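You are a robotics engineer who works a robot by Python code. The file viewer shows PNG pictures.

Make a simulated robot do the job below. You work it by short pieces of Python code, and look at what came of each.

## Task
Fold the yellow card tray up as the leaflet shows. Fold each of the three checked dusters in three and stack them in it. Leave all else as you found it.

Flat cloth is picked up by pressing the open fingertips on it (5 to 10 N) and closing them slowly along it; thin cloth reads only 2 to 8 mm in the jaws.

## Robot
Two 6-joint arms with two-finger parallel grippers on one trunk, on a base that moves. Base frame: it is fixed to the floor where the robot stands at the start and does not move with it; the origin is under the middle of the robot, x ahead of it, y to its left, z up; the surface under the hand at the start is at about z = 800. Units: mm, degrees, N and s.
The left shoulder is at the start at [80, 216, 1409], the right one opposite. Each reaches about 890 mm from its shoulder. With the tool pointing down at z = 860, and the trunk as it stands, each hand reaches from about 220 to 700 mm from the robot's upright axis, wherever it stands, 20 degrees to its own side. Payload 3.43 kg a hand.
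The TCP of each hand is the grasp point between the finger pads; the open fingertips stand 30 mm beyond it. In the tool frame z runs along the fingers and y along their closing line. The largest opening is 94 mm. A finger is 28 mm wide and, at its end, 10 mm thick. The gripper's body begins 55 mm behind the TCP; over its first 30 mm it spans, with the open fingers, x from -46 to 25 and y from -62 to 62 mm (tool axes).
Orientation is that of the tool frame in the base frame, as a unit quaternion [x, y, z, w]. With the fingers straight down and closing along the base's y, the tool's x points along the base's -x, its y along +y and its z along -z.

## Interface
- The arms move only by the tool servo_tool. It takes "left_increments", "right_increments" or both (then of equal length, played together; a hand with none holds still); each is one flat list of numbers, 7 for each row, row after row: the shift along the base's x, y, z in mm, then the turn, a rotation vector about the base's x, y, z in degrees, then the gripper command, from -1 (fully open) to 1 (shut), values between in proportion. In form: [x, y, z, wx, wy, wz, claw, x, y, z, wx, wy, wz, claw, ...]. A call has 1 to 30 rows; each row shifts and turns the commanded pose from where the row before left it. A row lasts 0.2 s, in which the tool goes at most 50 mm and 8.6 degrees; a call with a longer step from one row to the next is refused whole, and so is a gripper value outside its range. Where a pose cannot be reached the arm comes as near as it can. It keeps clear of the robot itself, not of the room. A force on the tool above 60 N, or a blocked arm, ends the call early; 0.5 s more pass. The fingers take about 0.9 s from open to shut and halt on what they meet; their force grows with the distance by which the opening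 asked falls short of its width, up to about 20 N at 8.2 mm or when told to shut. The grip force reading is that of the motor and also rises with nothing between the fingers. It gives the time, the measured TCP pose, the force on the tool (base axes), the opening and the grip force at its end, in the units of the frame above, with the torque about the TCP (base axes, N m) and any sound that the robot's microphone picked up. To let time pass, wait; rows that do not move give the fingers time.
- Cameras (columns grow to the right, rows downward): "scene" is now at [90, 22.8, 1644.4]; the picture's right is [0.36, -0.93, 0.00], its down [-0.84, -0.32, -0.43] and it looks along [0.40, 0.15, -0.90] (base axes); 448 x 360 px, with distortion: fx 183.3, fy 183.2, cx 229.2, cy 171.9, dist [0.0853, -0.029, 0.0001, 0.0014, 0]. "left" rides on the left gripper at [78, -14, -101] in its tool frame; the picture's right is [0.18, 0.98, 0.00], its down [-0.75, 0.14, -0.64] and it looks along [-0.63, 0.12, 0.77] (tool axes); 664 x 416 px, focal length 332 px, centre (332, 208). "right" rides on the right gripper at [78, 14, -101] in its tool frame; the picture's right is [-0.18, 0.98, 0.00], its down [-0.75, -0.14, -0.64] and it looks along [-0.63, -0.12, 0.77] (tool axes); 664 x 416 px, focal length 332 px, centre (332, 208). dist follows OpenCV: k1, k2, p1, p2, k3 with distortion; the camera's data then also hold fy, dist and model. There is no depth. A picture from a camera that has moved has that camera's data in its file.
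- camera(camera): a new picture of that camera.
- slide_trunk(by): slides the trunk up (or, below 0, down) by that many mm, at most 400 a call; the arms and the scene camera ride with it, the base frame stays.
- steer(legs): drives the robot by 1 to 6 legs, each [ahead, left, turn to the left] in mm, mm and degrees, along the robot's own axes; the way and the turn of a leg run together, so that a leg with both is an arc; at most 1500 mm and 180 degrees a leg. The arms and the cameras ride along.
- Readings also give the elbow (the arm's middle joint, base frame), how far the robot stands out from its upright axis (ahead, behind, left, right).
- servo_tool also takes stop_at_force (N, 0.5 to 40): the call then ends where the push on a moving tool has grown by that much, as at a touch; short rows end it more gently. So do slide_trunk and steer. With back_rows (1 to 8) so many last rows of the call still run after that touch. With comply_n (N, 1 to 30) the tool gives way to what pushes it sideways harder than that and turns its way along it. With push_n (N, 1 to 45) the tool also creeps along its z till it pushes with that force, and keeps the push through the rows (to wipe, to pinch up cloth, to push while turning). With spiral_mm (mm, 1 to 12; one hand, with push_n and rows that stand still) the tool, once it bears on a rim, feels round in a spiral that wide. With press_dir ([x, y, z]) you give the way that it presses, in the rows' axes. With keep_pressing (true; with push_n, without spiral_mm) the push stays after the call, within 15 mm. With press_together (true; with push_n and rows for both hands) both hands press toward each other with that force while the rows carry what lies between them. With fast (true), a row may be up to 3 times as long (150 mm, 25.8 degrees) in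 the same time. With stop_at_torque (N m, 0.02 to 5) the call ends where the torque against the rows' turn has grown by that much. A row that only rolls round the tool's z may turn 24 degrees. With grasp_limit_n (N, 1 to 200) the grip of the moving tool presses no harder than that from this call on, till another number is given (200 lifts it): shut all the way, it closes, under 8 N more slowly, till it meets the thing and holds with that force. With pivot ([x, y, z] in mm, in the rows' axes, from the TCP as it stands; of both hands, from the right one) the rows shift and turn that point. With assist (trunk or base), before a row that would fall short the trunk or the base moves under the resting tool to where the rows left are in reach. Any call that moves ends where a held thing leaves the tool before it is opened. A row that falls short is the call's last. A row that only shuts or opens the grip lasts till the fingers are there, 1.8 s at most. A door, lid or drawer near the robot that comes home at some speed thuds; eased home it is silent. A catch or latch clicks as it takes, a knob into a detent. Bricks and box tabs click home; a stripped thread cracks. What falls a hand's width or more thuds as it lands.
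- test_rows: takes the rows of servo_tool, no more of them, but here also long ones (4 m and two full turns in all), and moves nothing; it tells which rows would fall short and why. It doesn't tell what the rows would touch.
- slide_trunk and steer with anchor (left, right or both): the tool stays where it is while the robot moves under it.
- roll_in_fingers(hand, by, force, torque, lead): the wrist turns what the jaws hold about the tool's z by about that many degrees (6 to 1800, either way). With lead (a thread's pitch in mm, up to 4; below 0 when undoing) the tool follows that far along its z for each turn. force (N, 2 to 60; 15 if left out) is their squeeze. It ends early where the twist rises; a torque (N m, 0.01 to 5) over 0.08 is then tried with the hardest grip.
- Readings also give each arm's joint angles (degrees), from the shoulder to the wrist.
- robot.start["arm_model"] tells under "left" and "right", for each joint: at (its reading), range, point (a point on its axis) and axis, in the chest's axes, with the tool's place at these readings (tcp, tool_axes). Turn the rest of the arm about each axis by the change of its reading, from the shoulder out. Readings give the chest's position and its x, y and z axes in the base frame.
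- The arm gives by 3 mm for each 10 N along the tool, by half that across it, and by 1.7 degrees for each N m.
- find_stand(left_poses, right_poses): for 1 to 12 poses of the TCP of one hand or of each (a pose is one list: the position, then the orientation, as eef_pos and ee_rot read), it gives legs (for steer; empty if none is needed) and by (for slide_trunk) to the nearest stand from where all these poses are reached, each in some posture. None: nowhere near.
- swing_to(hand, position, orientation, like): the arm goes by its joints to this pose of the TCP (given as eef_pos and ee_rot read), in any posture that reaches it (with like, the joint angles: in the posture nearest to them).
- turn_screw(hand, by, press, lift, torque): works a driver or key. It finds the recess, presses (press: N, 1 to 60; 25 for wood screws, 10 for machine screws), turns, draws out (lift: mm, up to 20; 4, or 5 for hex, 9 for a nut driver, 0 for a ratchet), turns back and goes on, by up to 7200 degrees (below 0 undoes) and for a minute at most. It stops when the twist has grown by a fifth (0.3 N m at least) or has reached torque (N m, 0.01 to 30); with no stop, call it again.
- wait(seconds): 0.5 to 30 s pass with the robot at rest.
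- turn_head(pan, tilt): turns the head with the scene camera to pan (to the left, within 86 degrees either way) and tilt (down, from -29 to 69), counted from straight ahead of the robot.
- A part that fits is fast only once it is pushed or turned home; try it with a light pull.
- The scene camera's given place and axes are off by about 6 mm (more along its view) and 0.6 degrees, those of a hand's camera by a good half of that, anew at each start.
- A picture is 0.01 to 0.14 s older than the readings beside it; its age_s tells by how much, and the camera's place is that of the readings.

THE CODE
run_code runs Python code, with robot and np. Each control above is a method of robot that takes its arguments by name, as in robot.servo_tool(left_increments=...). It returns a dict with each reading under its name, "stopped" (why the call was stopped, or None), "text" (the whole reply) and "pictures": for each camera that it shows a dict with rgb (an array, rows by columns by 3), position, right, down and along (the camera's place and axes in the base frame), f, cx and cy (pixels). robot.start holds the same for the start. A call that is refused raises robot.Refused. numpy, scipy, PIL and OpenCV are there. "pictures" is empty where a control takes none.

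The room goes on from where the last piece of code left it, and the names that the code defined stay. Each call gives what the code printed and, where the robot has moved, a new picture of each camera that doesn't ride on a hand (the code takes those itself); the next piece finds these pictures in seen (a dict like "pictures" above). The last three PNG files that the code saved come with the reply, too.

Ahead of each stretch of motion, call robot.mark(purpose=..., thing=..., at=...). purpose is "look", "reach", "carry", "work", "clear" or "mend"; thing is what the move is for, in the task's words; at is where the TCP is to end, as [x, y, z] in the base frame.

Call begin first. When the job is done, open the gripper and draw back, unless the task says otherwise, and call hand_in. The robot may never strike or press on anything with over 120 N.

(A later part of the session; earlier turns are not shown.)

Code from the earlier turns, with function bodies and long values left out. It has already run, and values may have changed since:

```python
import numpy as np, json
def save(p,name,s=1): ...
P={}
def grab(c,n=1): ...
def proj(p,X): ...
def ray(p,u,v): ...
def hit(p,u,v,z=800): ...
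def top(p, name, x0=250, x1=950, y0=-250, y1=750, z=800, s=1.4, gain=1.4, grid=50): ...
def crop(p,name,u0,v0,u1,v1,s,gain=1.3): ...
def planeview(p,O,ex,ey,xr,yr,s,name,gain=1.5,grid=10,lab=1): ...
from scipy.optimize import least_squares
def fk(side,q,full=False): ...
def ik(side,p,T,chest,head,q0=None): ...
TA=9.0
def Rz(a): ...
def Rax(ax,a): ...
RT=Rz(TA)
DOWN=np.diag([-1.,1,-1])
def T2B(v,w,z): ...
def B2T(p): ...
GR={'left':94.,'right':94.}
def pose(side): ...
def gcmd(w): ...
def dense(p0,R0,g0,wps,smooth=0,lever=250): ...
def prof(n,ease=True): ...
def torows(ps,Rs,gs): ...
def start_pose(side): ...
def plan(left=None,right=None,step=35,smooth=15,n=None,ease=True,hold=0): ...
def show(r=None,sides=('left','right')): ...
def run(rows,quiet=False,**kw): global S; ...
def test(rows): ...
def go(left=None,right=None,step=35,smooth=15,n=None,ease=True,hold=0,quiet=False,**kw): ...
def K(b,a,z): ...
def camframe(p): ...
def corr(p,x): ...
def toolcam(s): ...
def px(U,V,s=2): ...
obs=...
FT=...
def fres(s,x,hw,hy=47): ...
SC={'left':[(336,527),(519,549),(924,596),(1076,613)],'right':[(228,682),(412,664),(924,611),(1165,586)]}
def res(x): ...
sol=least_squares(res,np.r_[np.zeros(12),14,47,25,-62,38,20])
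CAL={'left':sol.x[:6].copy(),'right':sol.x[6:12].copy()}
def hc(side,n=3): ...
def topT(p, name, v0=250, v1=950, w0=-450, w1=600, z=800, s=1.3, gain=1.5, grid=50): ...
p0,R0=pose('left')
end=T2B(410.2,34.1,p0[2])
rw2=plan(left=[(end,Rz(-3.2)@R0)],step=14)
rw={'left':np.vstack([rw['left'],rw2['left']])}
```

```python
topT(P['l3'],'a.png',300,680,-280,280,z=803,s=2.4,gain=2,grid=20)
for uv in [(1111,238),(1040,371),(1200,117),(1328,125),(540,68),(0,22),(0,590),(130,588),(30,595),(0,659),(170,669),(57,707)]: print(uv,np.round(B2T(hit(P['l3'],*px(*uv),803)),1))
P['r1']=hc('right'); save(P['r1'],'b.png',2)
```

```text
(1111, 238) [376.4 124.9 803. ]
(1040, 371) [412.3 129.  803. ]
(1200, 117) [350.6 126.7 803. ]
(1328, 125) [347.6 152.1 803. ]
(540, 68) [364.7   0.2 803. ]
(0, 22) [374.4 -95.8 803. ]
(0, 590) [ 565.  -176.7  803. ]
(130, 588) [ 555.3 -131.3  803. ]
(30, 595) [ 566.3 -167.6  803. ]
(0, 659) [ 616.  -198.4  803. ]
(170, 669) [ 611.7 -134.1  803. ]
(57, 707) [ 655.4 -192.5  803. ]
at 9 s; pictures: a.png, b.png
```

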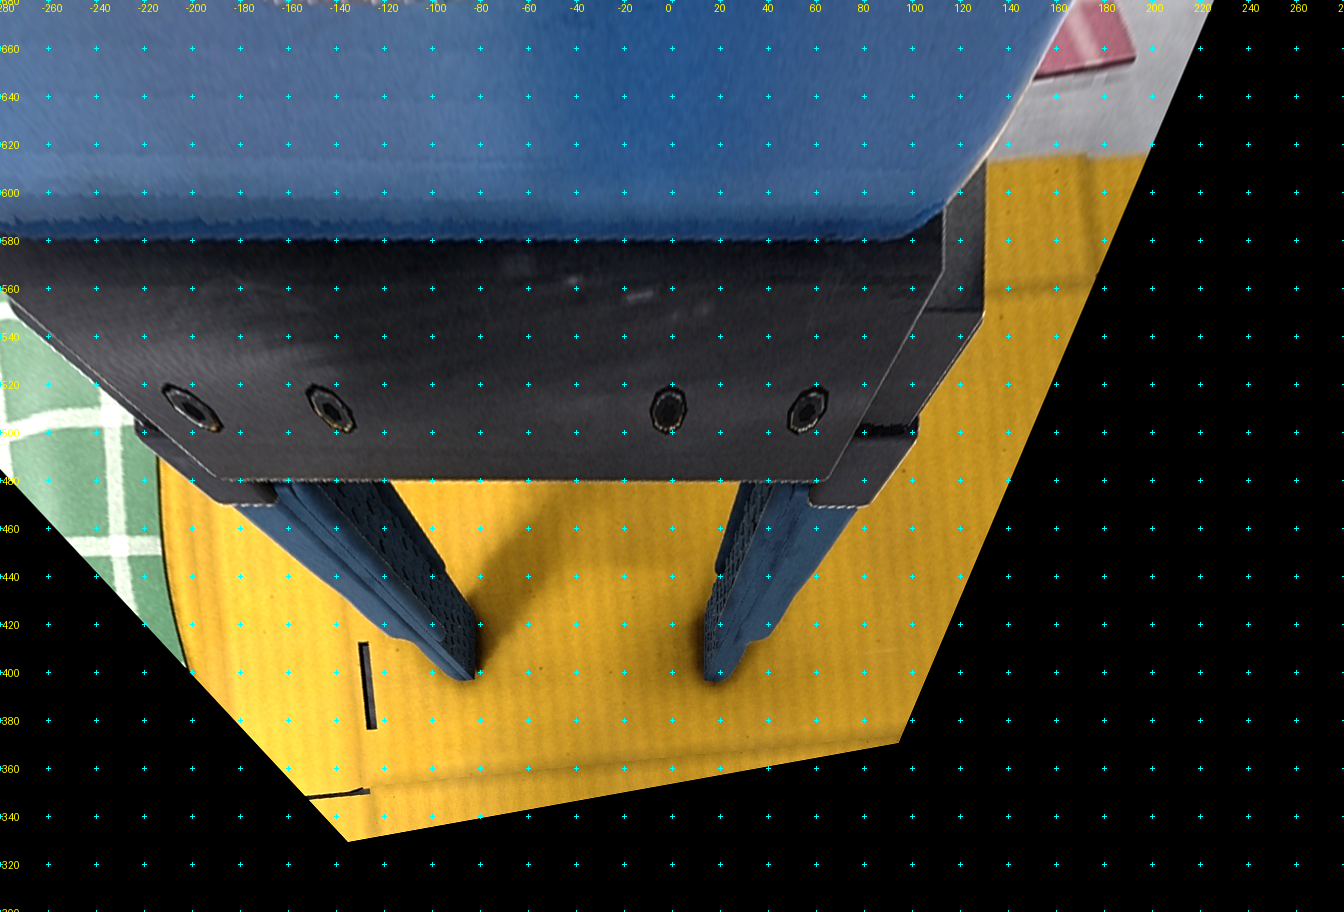

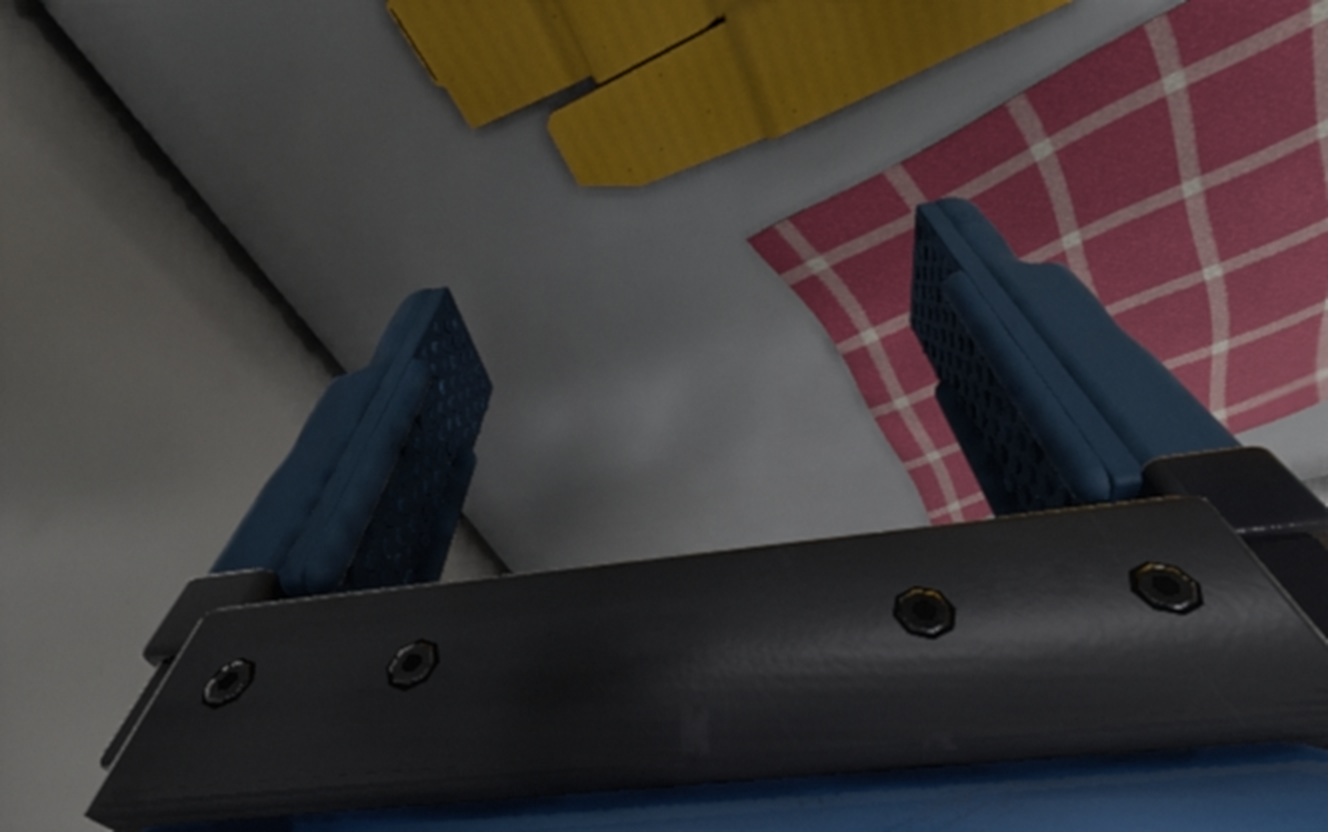

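```python
def tri(*obs):
    A=np.zeros((3,3));b=np.zeros(3);L=[]
    for p,uv in obs:
        d=ray(p,*uv);M=np.eye(3)-np.outer(d,d);A+=M;b+=M@p['position'];L.append((M,p['position']))
    X=np.linalg.solve(A,b); return np.round(B2T(X),1),round(float(max(np.linalg.norm(M@(X-c)) for M,c in L)),2)
topT(P['r1'],'a.png',520,680,-330,-60,z=803,s=5,gain=3,grid=20)
topT(P['l3'],'b.png',520,680,-330,-60,z=803,s=5,gain=2.3,grid=20)
print(tri((P['l3'],px(57,707)),(P['r1'],px(748,238))))
```

```text
(array([ 652.7, -190.6,  804.2]), 0.12)
at 9 s; pictures: a.png, b.png
```

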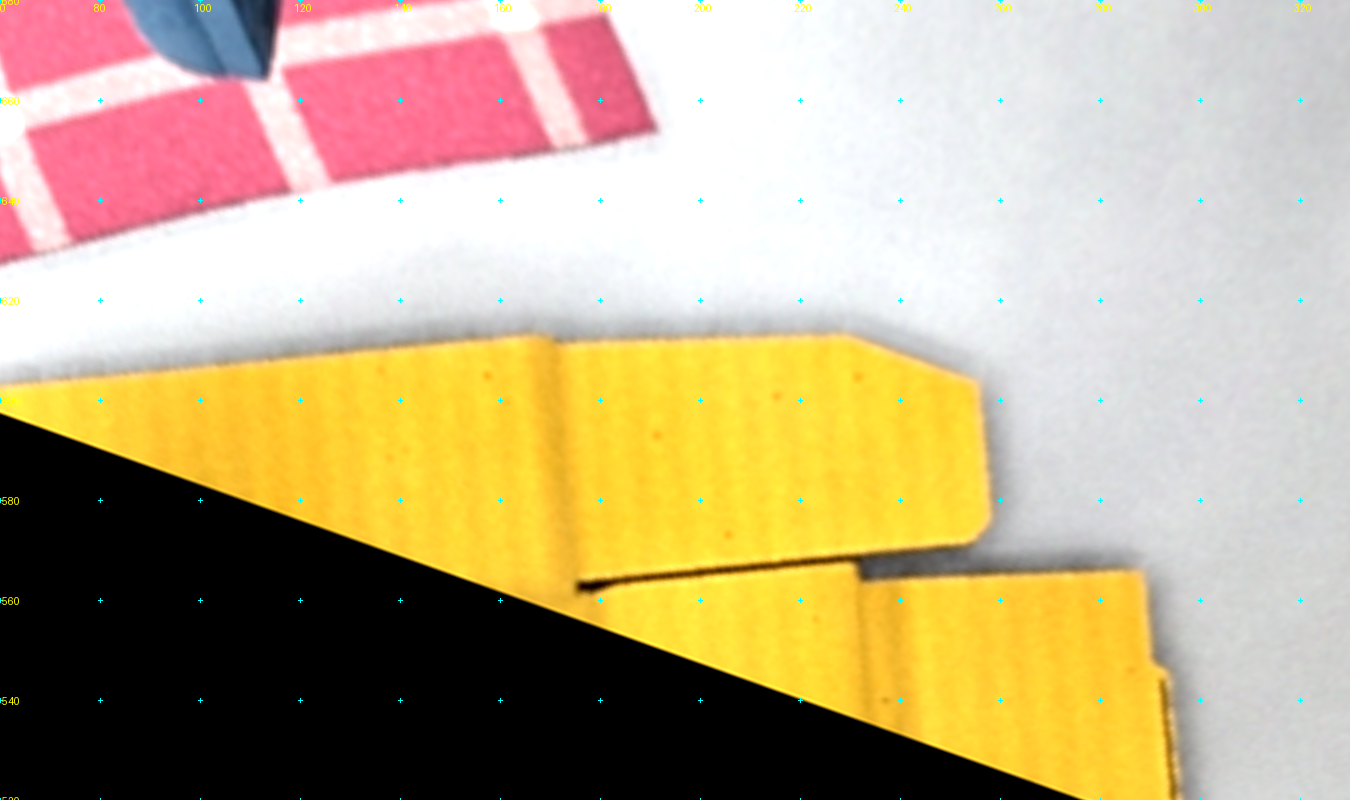

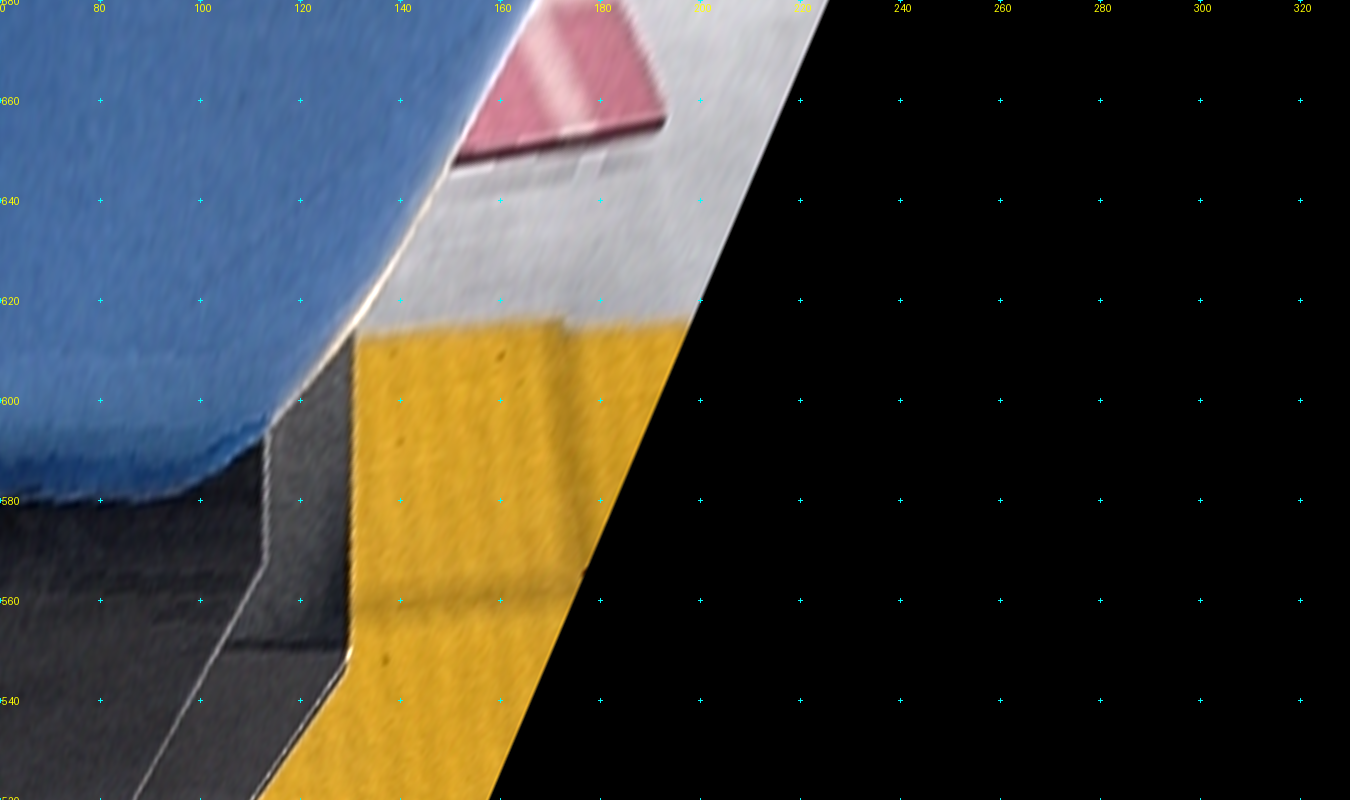

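```python
BCT=np.array([458.1,-23.5]); BY=6.1
def K(b,a,z): return RT@(np.r_[BCT,0]+Rz(BY)@np.array([b,a,z],float))
def KR(): return Rz(TA+BY)
def B2K(p): return Rz(BY).T@(B2T(p)-np.r_[BCT,0])
p0,R0=pose('left'); print(B2K(p0))
robot.mark(purpose="mend",thing="yellow card tray",at=list(K(6,92,833)))
go(left=[(p0+[0,0,10],None),(K(6,92,843),KR()@DOWN),(K(6,92,835),None)],step=25,smooth=4)
go(left=[(K(6,92,831),None)],n=3,ease=False,push_n=18,keep_pressing=True,hold=2)
P['l4']=hc('left')
p0,R0=pose('left'); print(B2K(p0))
end=T2B(440+6,-82+92,p0[2])
robot.mark(purpose="carry",thing="yellow card tray",at=list(end))
go(left=[(end,RT@DOWN)],step=7,push_n=18,keep_pressing=True)
P['l5']=hc('left'); save(P['l4'],'a.png',1.5); save(P['l5'],'b.png',1.5)
P['s4']=grab('scene',6); topT(P['s4'],'c.png')
```

```text
[-41.44990187  63.0219148  833.1       ]
left T [452.4  68.9 833.1] tip [452.5  68.8 803.1] F [-1.1 -0.8  4.2] w 94.0 gf 0.0 q [-12.1, 1.3, 0.0, 93.6, 0.1, -94.8, 27.1]
clock: 10.4 | left joints allow a turn about the tool's z of: [190.0, -140.0] | stopped: None
left T [453.4  68.5 833. ] tip [453.4  68.5 803. ] F [-7.   0.2 15.9] w 94.0 gf 0.0 q [-12.0, 1.6, 0.0, 93.1, 0.1, -94.8, 27.1]
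clock: 11.7 | left joints allow a turn about the tool's z of: [190.0, -140.0] | stopped: None
[  5.10500532  91.99449868 833.        ]
left T [448.5  11.2 833.1] tip [448.5  11.2 803.1] F [-1.1  5.6 16.7] w 94.0 gf 0.1 q [-20.4, 4.9, 0.0, 89.3, 0.0, -94.3, 29.7]
clock: 14.4 | left joints allow a turn about the tool's z of: [200.0, -140.0] | stopped: None
at 14 s; pictures: scene, a.png, b.png, c.png
```

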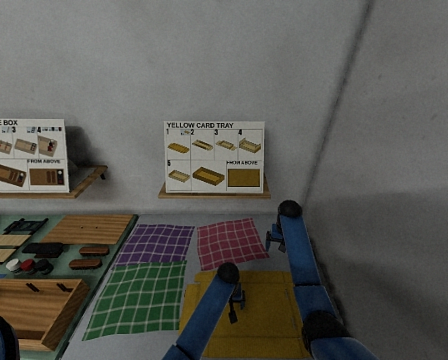

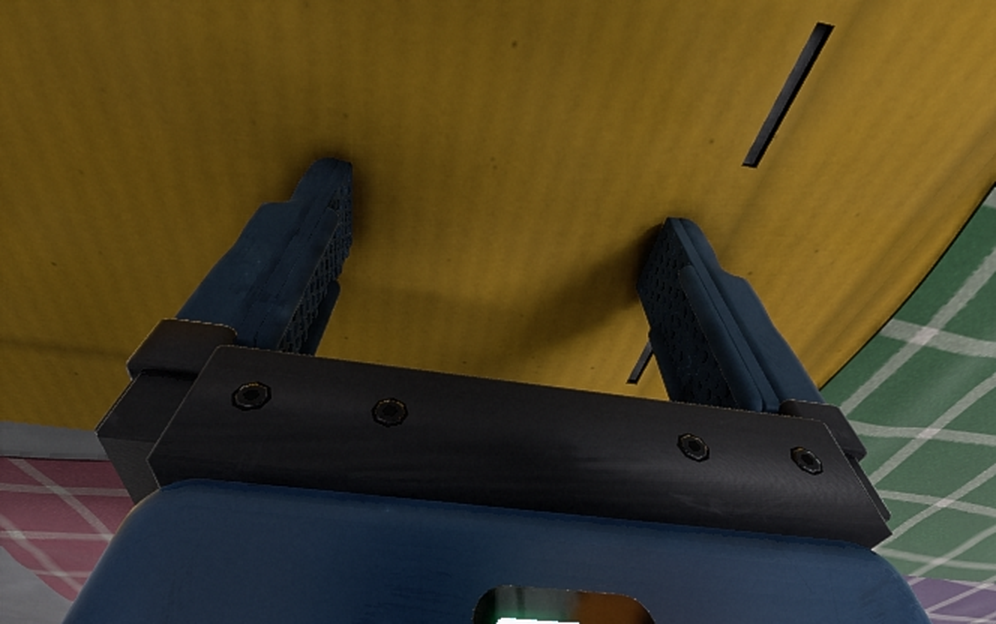

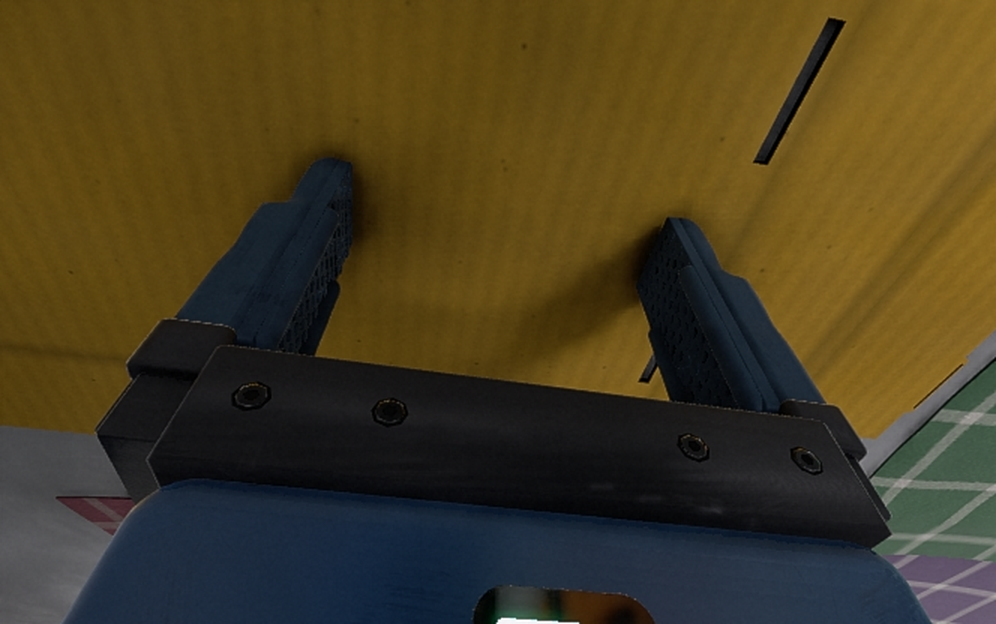

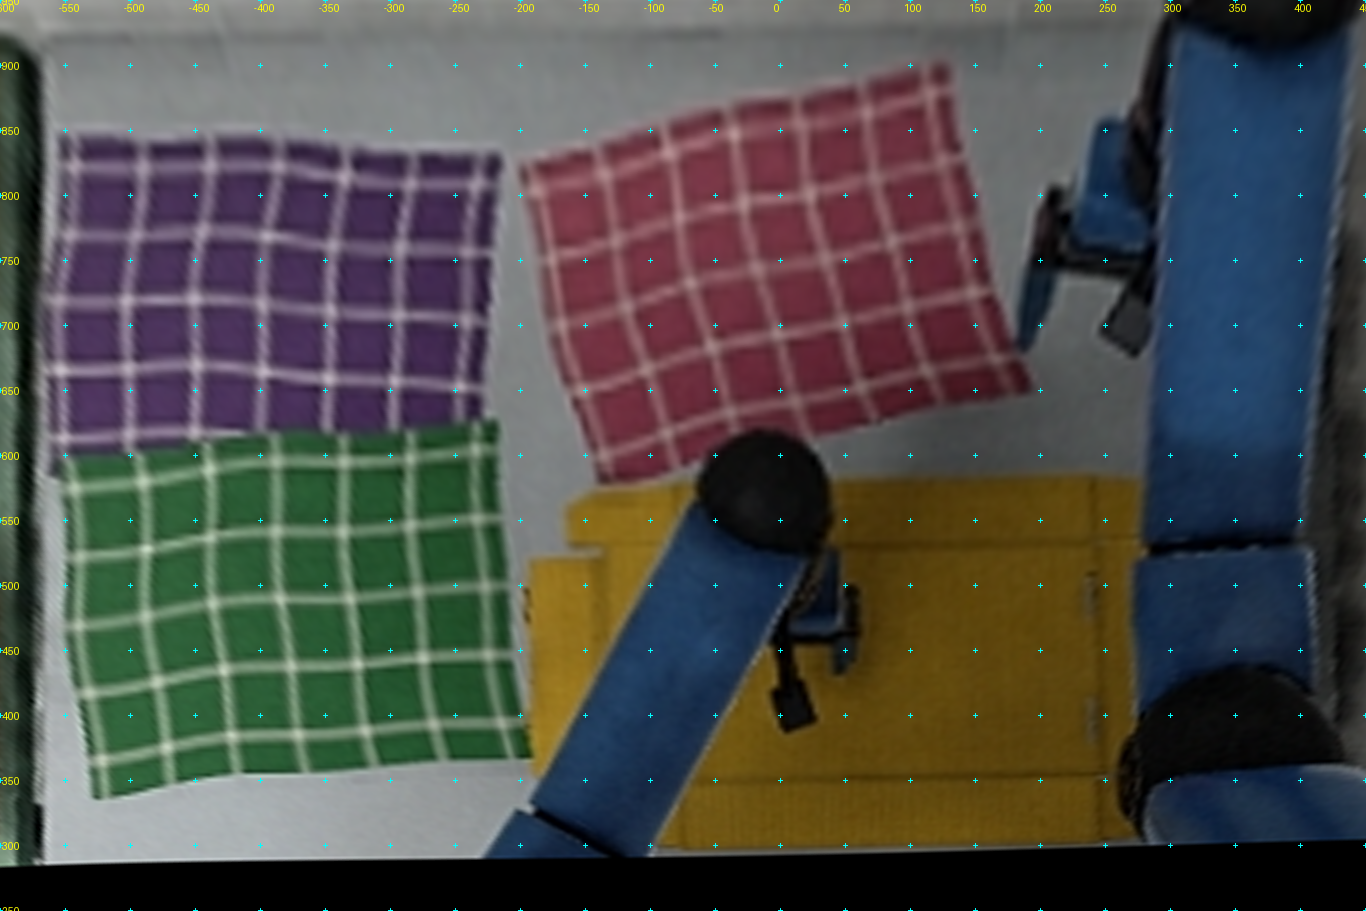

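```python
A=[B2T(hit(P['l5'],*px(*uv,1.5),803)) for uv in [(835,20),(761,163),(646,381),(0,345),(130,352),(0,427),(95,431),(872,439),(965,363)]]
print(np.round(A,1))
d=A[2]-A[0]; BY=np.degrees(np.arctan2(d[1],d[0])); mid=(A[2]+A[0])/2
BCT=(mid-Rz(BY)@np.array([0,155.5,0]))[:2]; print(BY,BCT,np.linalg.norm(d))
def toolR(yaw,tilt_axis=None,tilt=0):
    R=Rz(yaw)@DOWN
    if tilt: R=Rax(tilt_axis,tilt)@R
    return KR()@R
def tcp_from(pt,R,loc): return np.asarray(pt)-R@np.asarray(loc,float)
# far finger (tool -y) lower by leaning the top outward 3.5 deg
Rf=toolR(90,[0,1,0],3.5); print(np.round(KR().T@Rf,2))
LF=[0,-47,30]
tg=tcp_from(K(149,-105,850),Rf,LF)
rw=plan(right=[(tg+[0,0,40],Rf),(tg,Rf)]); test(rw)
robot.mark(purpose="reach",thing="yellow card tray, far long wall",at=list(tg-[0,0,49]))
run(rw); show(sides=['left'])
P['r2']=hc('right'); save(P['r2'],'a.png',2)
def topK(p,name,b0,b1,a0,a1,z=803,s=3,gain=2.2,grid=20):
    return planeview(p,K(0,0,z),-KR()[:,1],KR()[:,0],(-a1,-a0),(b0,b1),s,name,gain,grid)
topK(P['r2'],'b.png',-60,220,-200,120,s=4,gain=2.5)
```

```text
[[ 377.5   76.5  803. ]
 [ 413.6   77.8  803. ]
 [ 507.4   80.2  803. ]
 [ 535.1 -170.   803. ]
 [ 529.6 -121.9  803. ]
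 [ 592.  -193.6  803. ]
 [ 587.  -152.2  803. ]
 [ 525.   195.7  803. ]
 [ 473.7  198.3  803. ]]
1.6018761815073834 [446.77464247 -77.07914319] 129.92009017822298
[[-0.   -1.   -0.06]
 [-1.    0.   -0.  ]
 [ 0.    0.06 -1.  ]]
16 rows: every row is in reach
right T [ 554.8 -179.1  882.3] tip [ 553.1 -179.2  852.3] F [-0.1 -0.6  1.3] w 94.0 gf 0.0 q [-14.1, 28.5, 0.0, 64.1, 0.1, -96.0, -86.7]
clock: 18.8 | right joints allow a turn about the tool's z of: [250.0, -80.0] | stopped: None
left T [448.4  10.9 832.9] tip [448.5  10.9 802.9] F [-1.2  6.2 18.7] w 94.0 gf 0.1 q [-20.5, 4.8, 0.0, 89.4, -0.1, -94.2, 29.8]
clock: 18.8 | right joints allow a turn about the tool's z of: [250.0, -80.0] | stopped: None
at 19 s; pictures: scene, a.png, b.png
```

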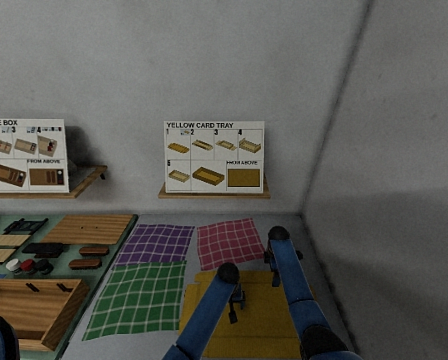

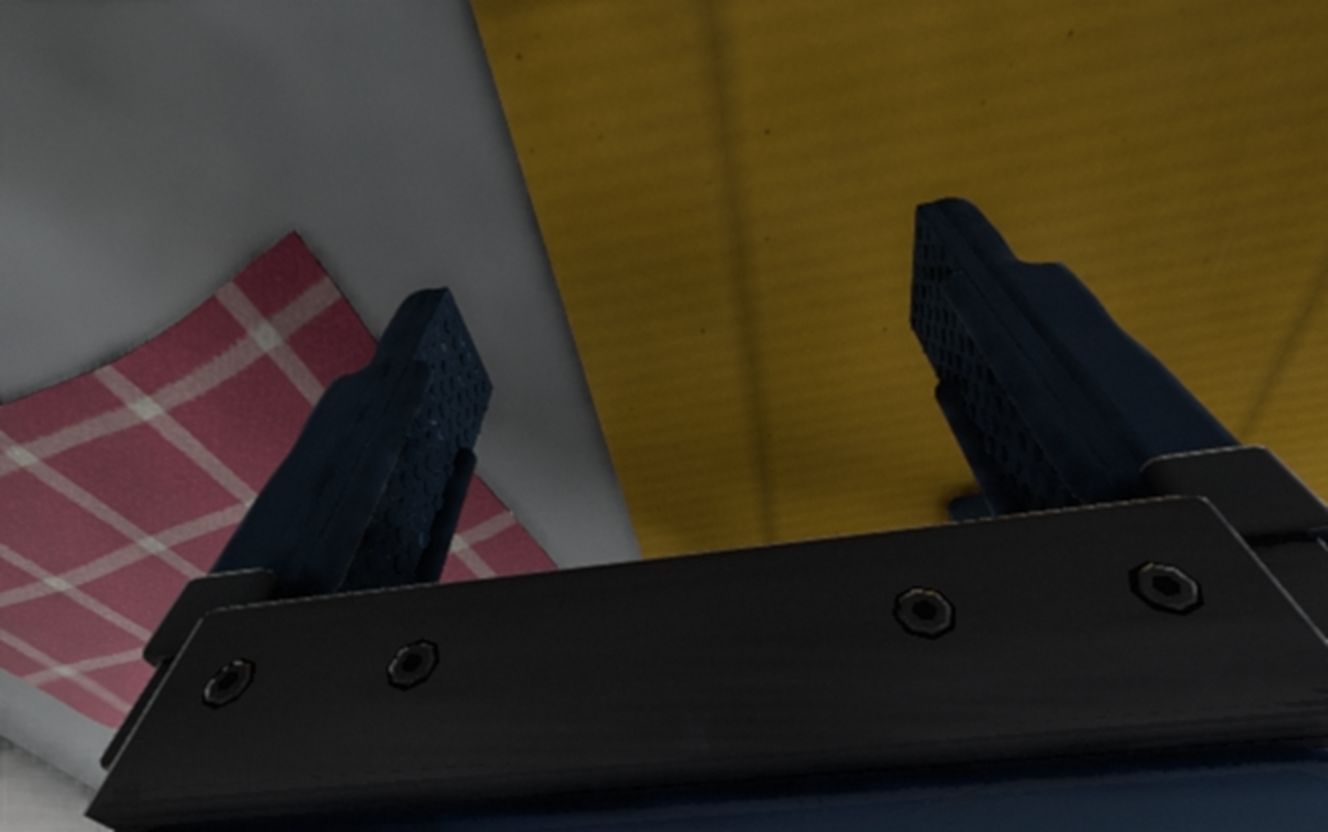

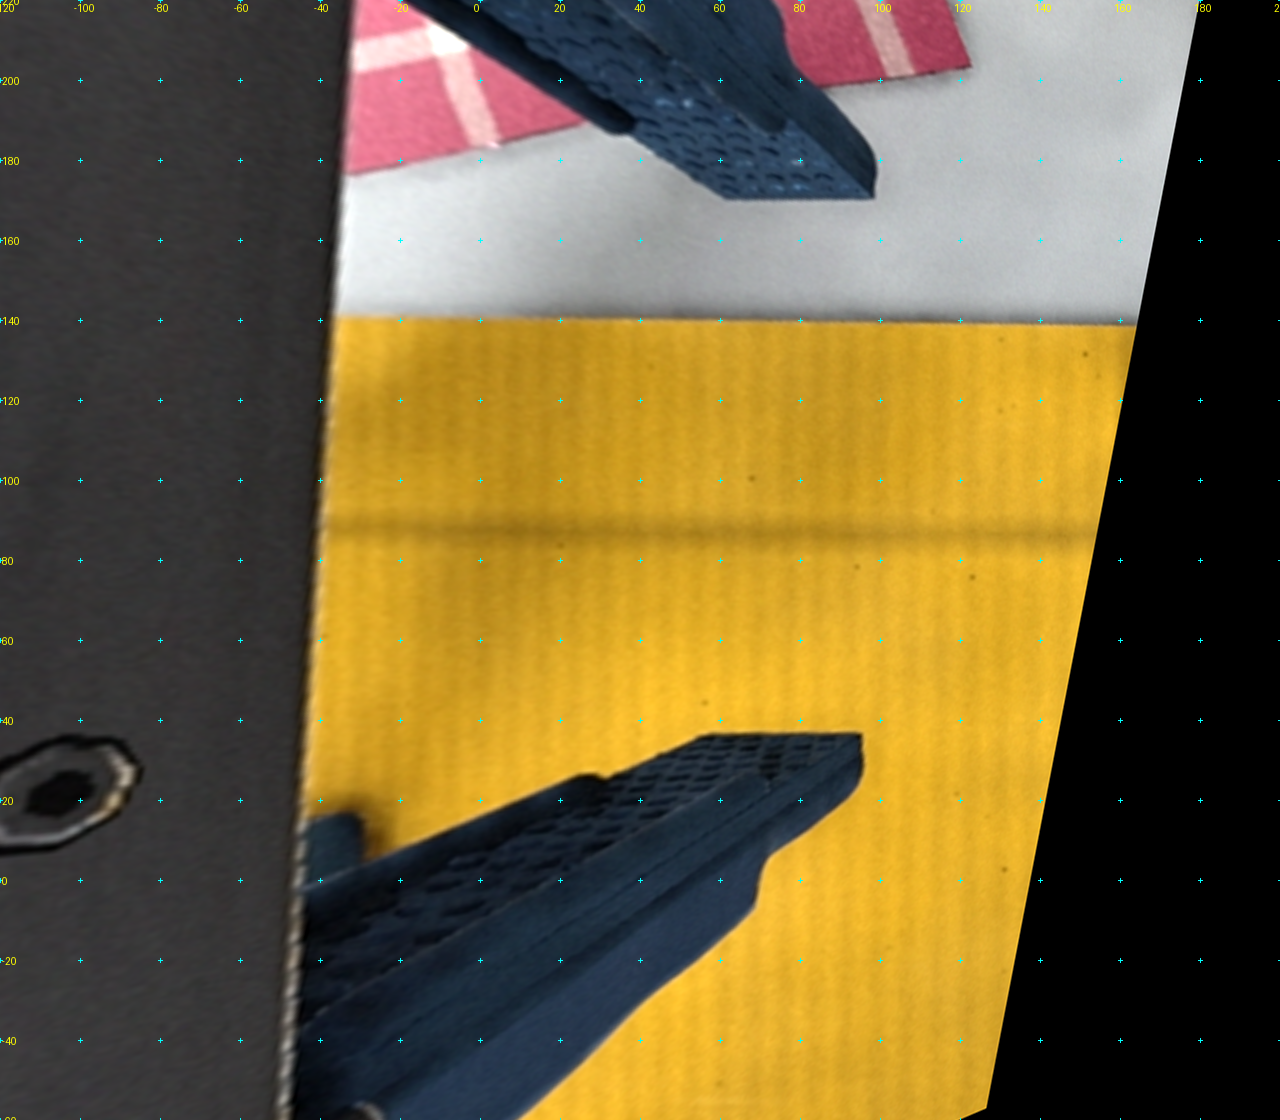

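```python
BY=1.0; BCT=(mid-Rz(BY)@np.array([0,155.5,0]))[:2]
for uv in [(472,2),(560,310),(640,555),(712,10),(768,540)]: print(np.round(B2K(hit(P['r2'],*px(*uv),803)),1))
def ptK(side,loc):
    p,R=pose(side); return B2K(p+R@np.asarray(loc,float))
Rf=toolR(90,[0,1,0],3.5)
robot.mark(purpose="reach",thing="yellow card tray, far long wall",at=list(tcp_from(K(142,-105,801),Rf,LF)))
go(right=[(tcp_from(K(146,-105,808),Rf,LF),Rf)],step=25,quiet=True)
go(right=[(tcp_from(K(146,-105,796),Rf,LF),Rf)],n=6,ease=False,stop_at_force=6)
print(ptK('right',LF))
P['r3']=hc('right'); save(P['r3'],'a.png',2)
```

```text
[ 141.6 -162.2  803. ]
[143.7 -82.9 803. ]
[142.8  34.6 803. ]
[  89.2 -151.1  803. ]
[ 90.3  37.5 803. ]
right T [ 548.4 -181.1  833. ] tip [ 546.8 -180.9  803. ] F [-0.8 -1.3  2.8] w 93.8 gf 0.1 q [-13.7, 28.6, 0.0, 55.0, 0.6, -86.8, -86.2]
clock: 22.1 | right joints allow a turn about the tool's z of: [250.0, -80.0] | stopped in row 6 (right hand): the force on the tool changed by as much as was asked; the commanded pose now lies on the row's line, as far along as the tool got | stopped: stopped in row 6 (right hand): the force on the tool changed by as much as was asked; the commanded pose now lies on the row's line, as far along as the tool got
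[ 146.78062188 -105.63442091  800.53873832]
at 22 s; pictures: scene, a.png
```

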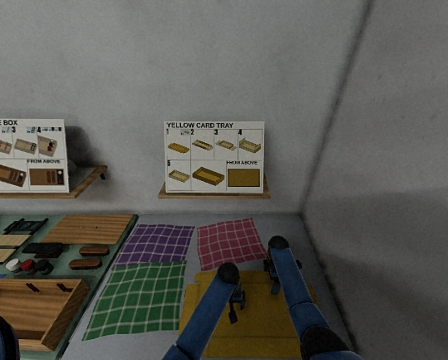

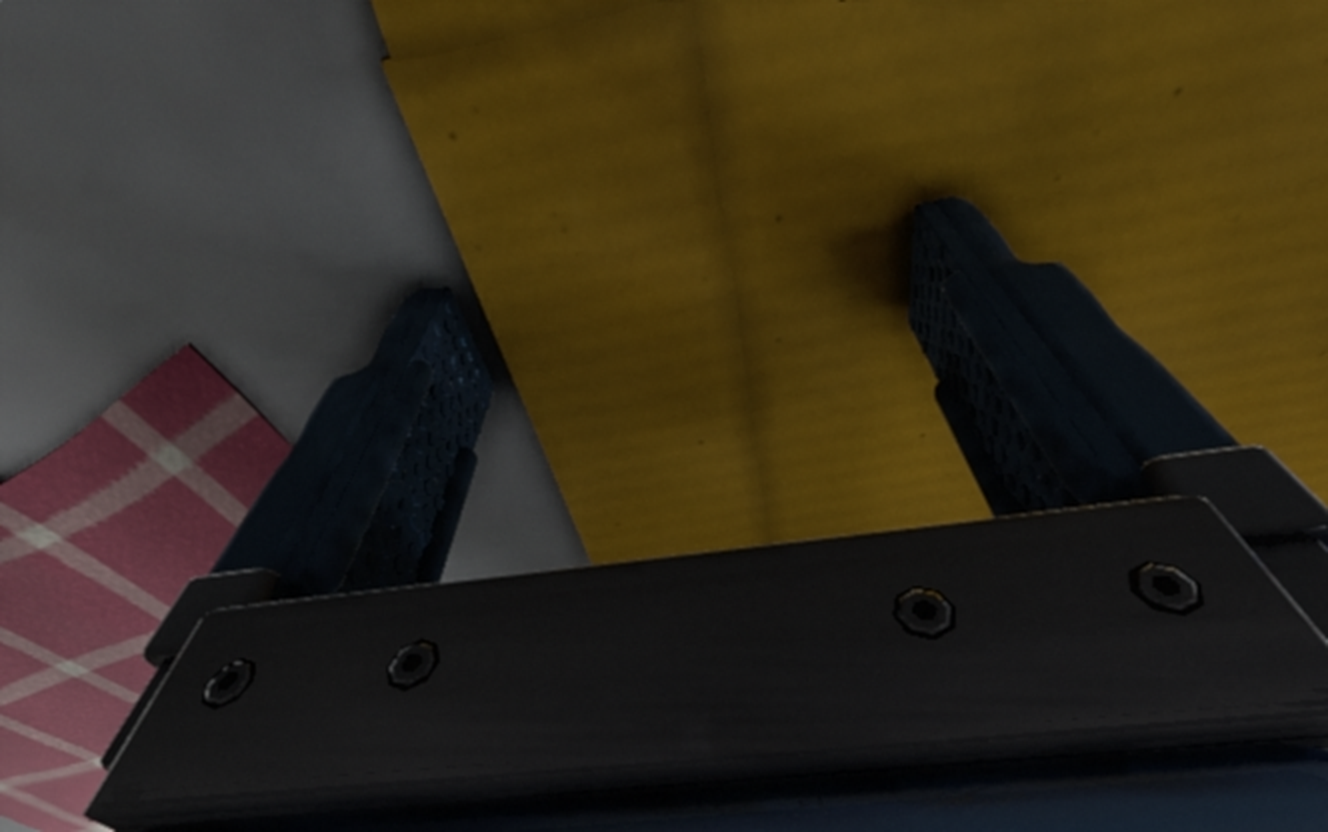

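```python
def rel(side,dK,n=2,**kw):
    d=KR()@np.asarray(dK,float)/n
    return run({side:np.array([np.r_[d,0,0,0,gcmd(GR[side])]]*n)},**kw)
robot.mark(purpose="work",thing="yellow card tray, far long wall",at=list(tcp_from(K(65,-105,836),Rf,LF)))
rel('right',[-6.2,0,0.4],n=3)
print(ptK('right',LF))
P['r4']=hc('right'); crop(P['r4'],'a.png',160,60,460,300,4,gain=2.5)
```

```text
right T [ 542.9 -181.3  833. ] tip [ 541.3 -181.1  803. ] F [ 2.4 -0.8  2.5] w 94.0 gf 0.1 q [-13.8, 27.3, 0.0, 57.3, 0.6, -87.6, -86.1]
clock: 22.9 | right joints allow a turn about the tool's z of: [250.0, -80.0] | stopped: None
[ 141.28197661 -105.84032777  800.52853401]
at 23 s; pictures: scene, a.png
```

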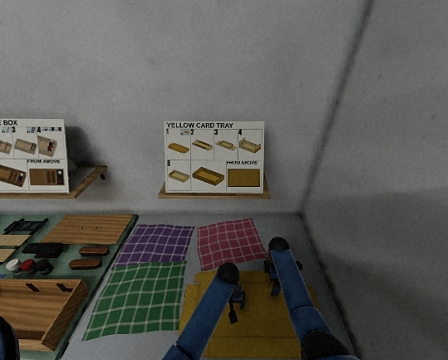

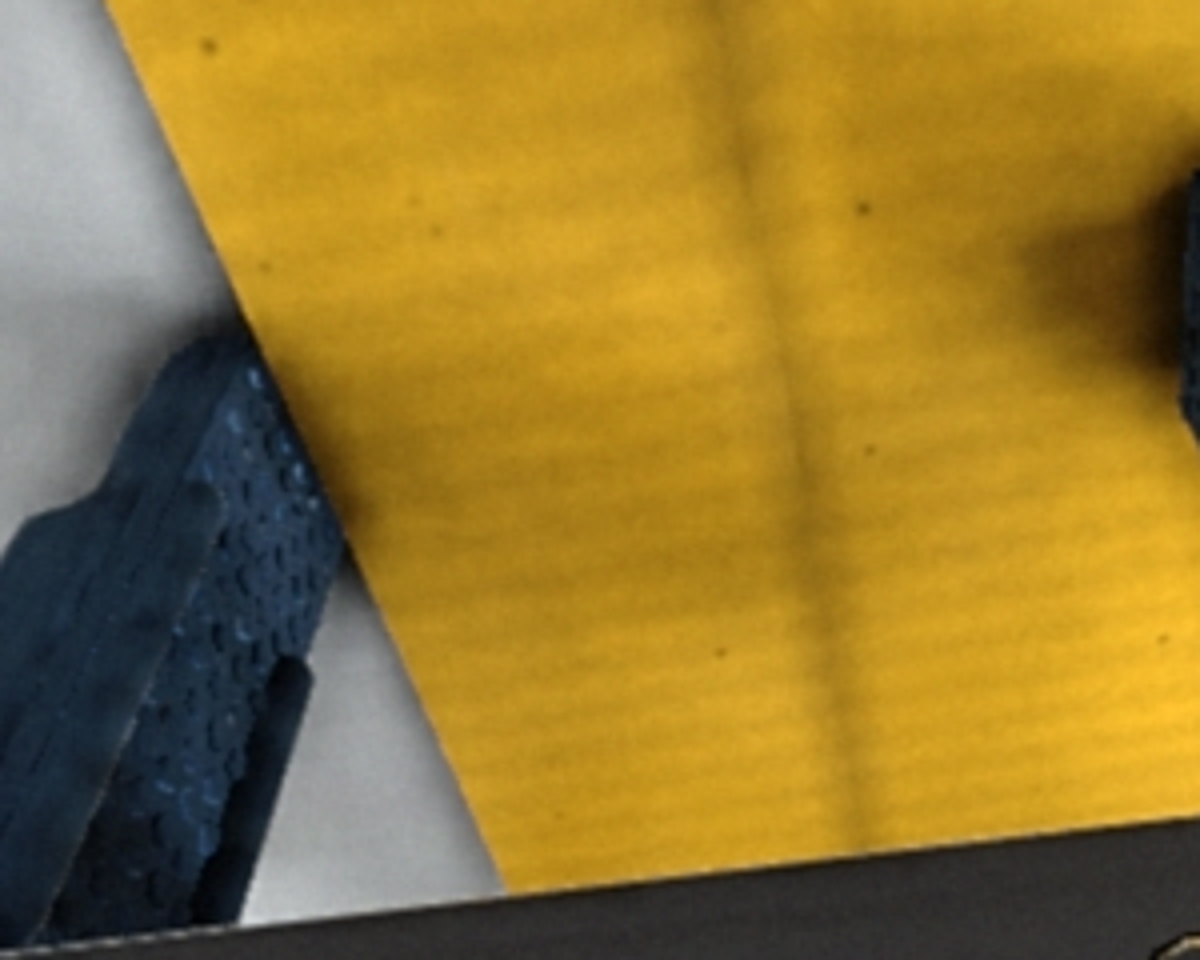

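```python
def relpath(side,pts,**kw):
    pts=np.array(pts,float); d=np.diff(pts,axis=0)@KR().T
    return run({side:np.c_[d,np.zeros((len(d),3)),np.full(len(d),gcmd(GR[side]))]},**kw)
L=52.5
pts=[[0,0,0],[-1.3,0,0]]+[[-1.5-L*(np.cos(np.radians(1.5))-np.cos(np.radians(t+1.5))),0,L*np.sin(np.radians(t))] for t in (2,5,9,14,19,25)]
relpath('right',pts)
print(ptK('right',LF)); show(sides=['left'])
P['r4']=hc('right'); crop(P['r4'],'a.png',0,0,664,416,2,gain=2.2)
```

```text
right T [ 533.8 -181.4  855.3] tip [ 532.1 -181.3  825.4] F [ 0.2 -1.4  0.6] w 94.0 gf 0.1 q [-13.9, 24.9, 0.0, 65.2, 0.6, -93.4, -86.0]
clock: 24.6 | right joints allow a turn about the tool's z of: [250.0, -80.0] | stopped: None
[ 132.00744639 -105.7968169   822.64313481]
left T [447.8   9.8 832.9] tip [447.8   9.8 802.9] F [-2.7  2.1 18.3] w 94.0 gf 0.1 q [-20.6, 4.8, 0.0, 89.3, 0.0, -94.2, 29.4]
clock: 24.6 | right joints allow a turn about the tool's z of: [250.0, -80.0] | stopped: None
at 25 s; pictures: scene, a.png
```

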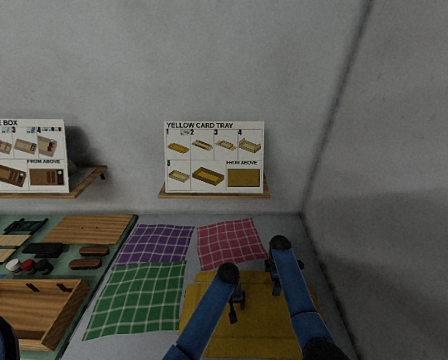

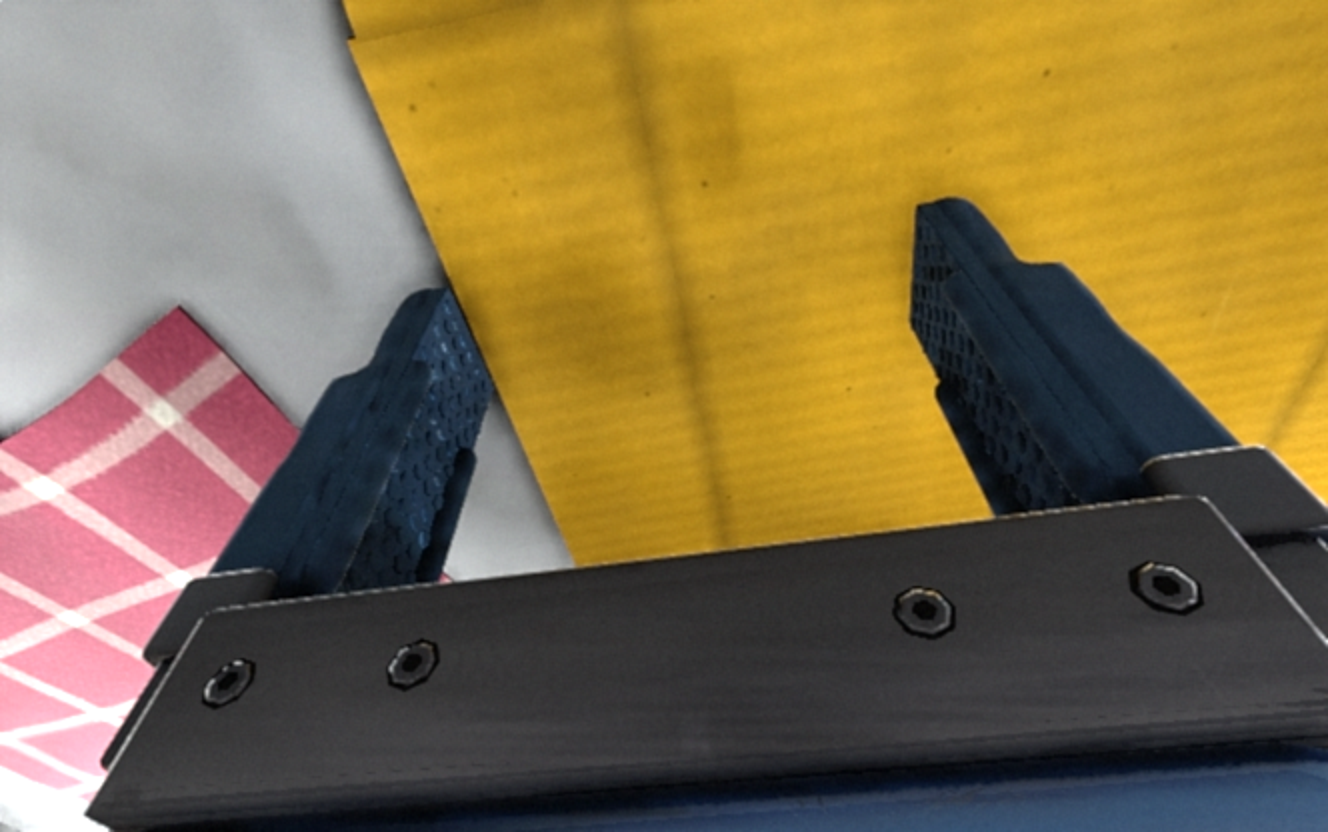

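```python
for u3,u4 in [((452,135),(413,107)),((778,218),(705,184)),((1177,91),(1046,73)),((701,442),(647,394)),((383,59),(348,41))]:
    print(np.round(B2K(hit(P['r3'],*px(*u3),803.5)),1),np.round(B2K(hit(P['r4'],*px(*u4),803.5)),1),np.round(B2K(hit(P['r4'],*px(*u4),820)),1))
P['l6']=hc('left'); crop(P['l6'],'a.png',0,0,664,416,2,gain=1.8)
```

```text
[ 134.3 -150.7  803.5] [ 131.7 -151.7  803.5] [ 126.1 -155.1  820. ]
[  78.5 -123.   803.5] [  75.9 -123.8  803.5] [  76.6 -130.3  820. ]
[   6.  -131.8  803.5] [   3.3 -131.9  803.5] [  12.2 -137.5  820. ]
[102.5 -67.7 803.5] [100.7 -68.6 803.5] [ 98.6 -81.4 820. ]
[ 140.6 -164.2  803.5] [ 138.7 -165.2  803.5] [ 132.3 -167.   820. ]
at 25 s; pictures: a.png
```

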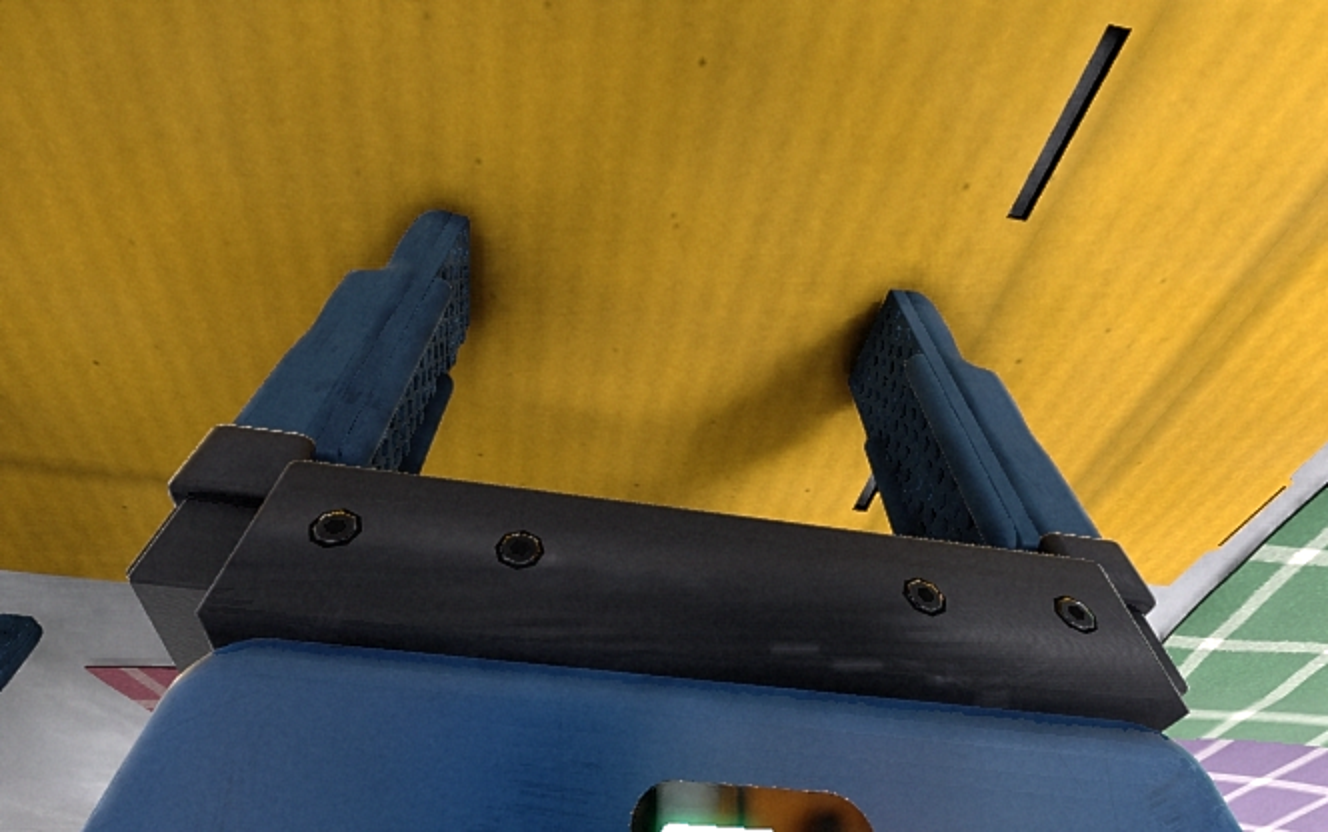

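```python
BCT=BCT+np.array([-1.1,-0.9]); BY=0.45
Rf=toolR(90,[0,1,0],3.5)
robot.mark(purpose="mend",thing="yellow card tray, far long wall",at=list(tcp_from(K(143,-55,801),Rf,LF)))
run({'left':np.array([[0,0,0,0,0,0,-1.]]*5)},push_n=34,keep_pressing=True)
go(right=[(tcp_from(K(146,-70,815),Rf,LF),Rf),(tcp_from(K(146,-55,805),Rf,LF),Rf),(tcp_from(K(145.5,-55,800.6),Rf,LF),Rf)],step=14,smooth=3)
print(ptK('right',LF))
P['r5']=hc('right'); crop(P['r5'],'a.png',0,0,664,416,2,gain=2.2)
for uv in []: pass
topK(P['r5'],'b.png',60,180,-130,20,s=6,gain=2.5,grid=10)
```

```text
left T [447.8   9.8 832.8] tip [447.9   9.8 802.8] F [-4.5  4.8 32.4] w 94.0 gf 0.0 q [-20.5, 5.0, 0.0, 88.9, 0.0, -94.0, 29.4]
clock: 25.8 | left joints allow a turn about the tool's z of: [200.0, -140.0] | stopped: None
right T [ 546.9 -132.5  833.2] tip [ 545.1 -132.4  803.3] F [-0.4 -2.6  2.2] w 93.8 gf 0.0 q [-19.1, 30.3, 0.0, 52.0, 0.9, -85.9, -80.9]
clock: 28.2 | right joints allow a turn about the tool's z of: [250.0, -90.0] | stopped: None
[147.57732571 -54.82809981 800.47385214]
at 28 s; pictures: scene, a.png, b.png
```

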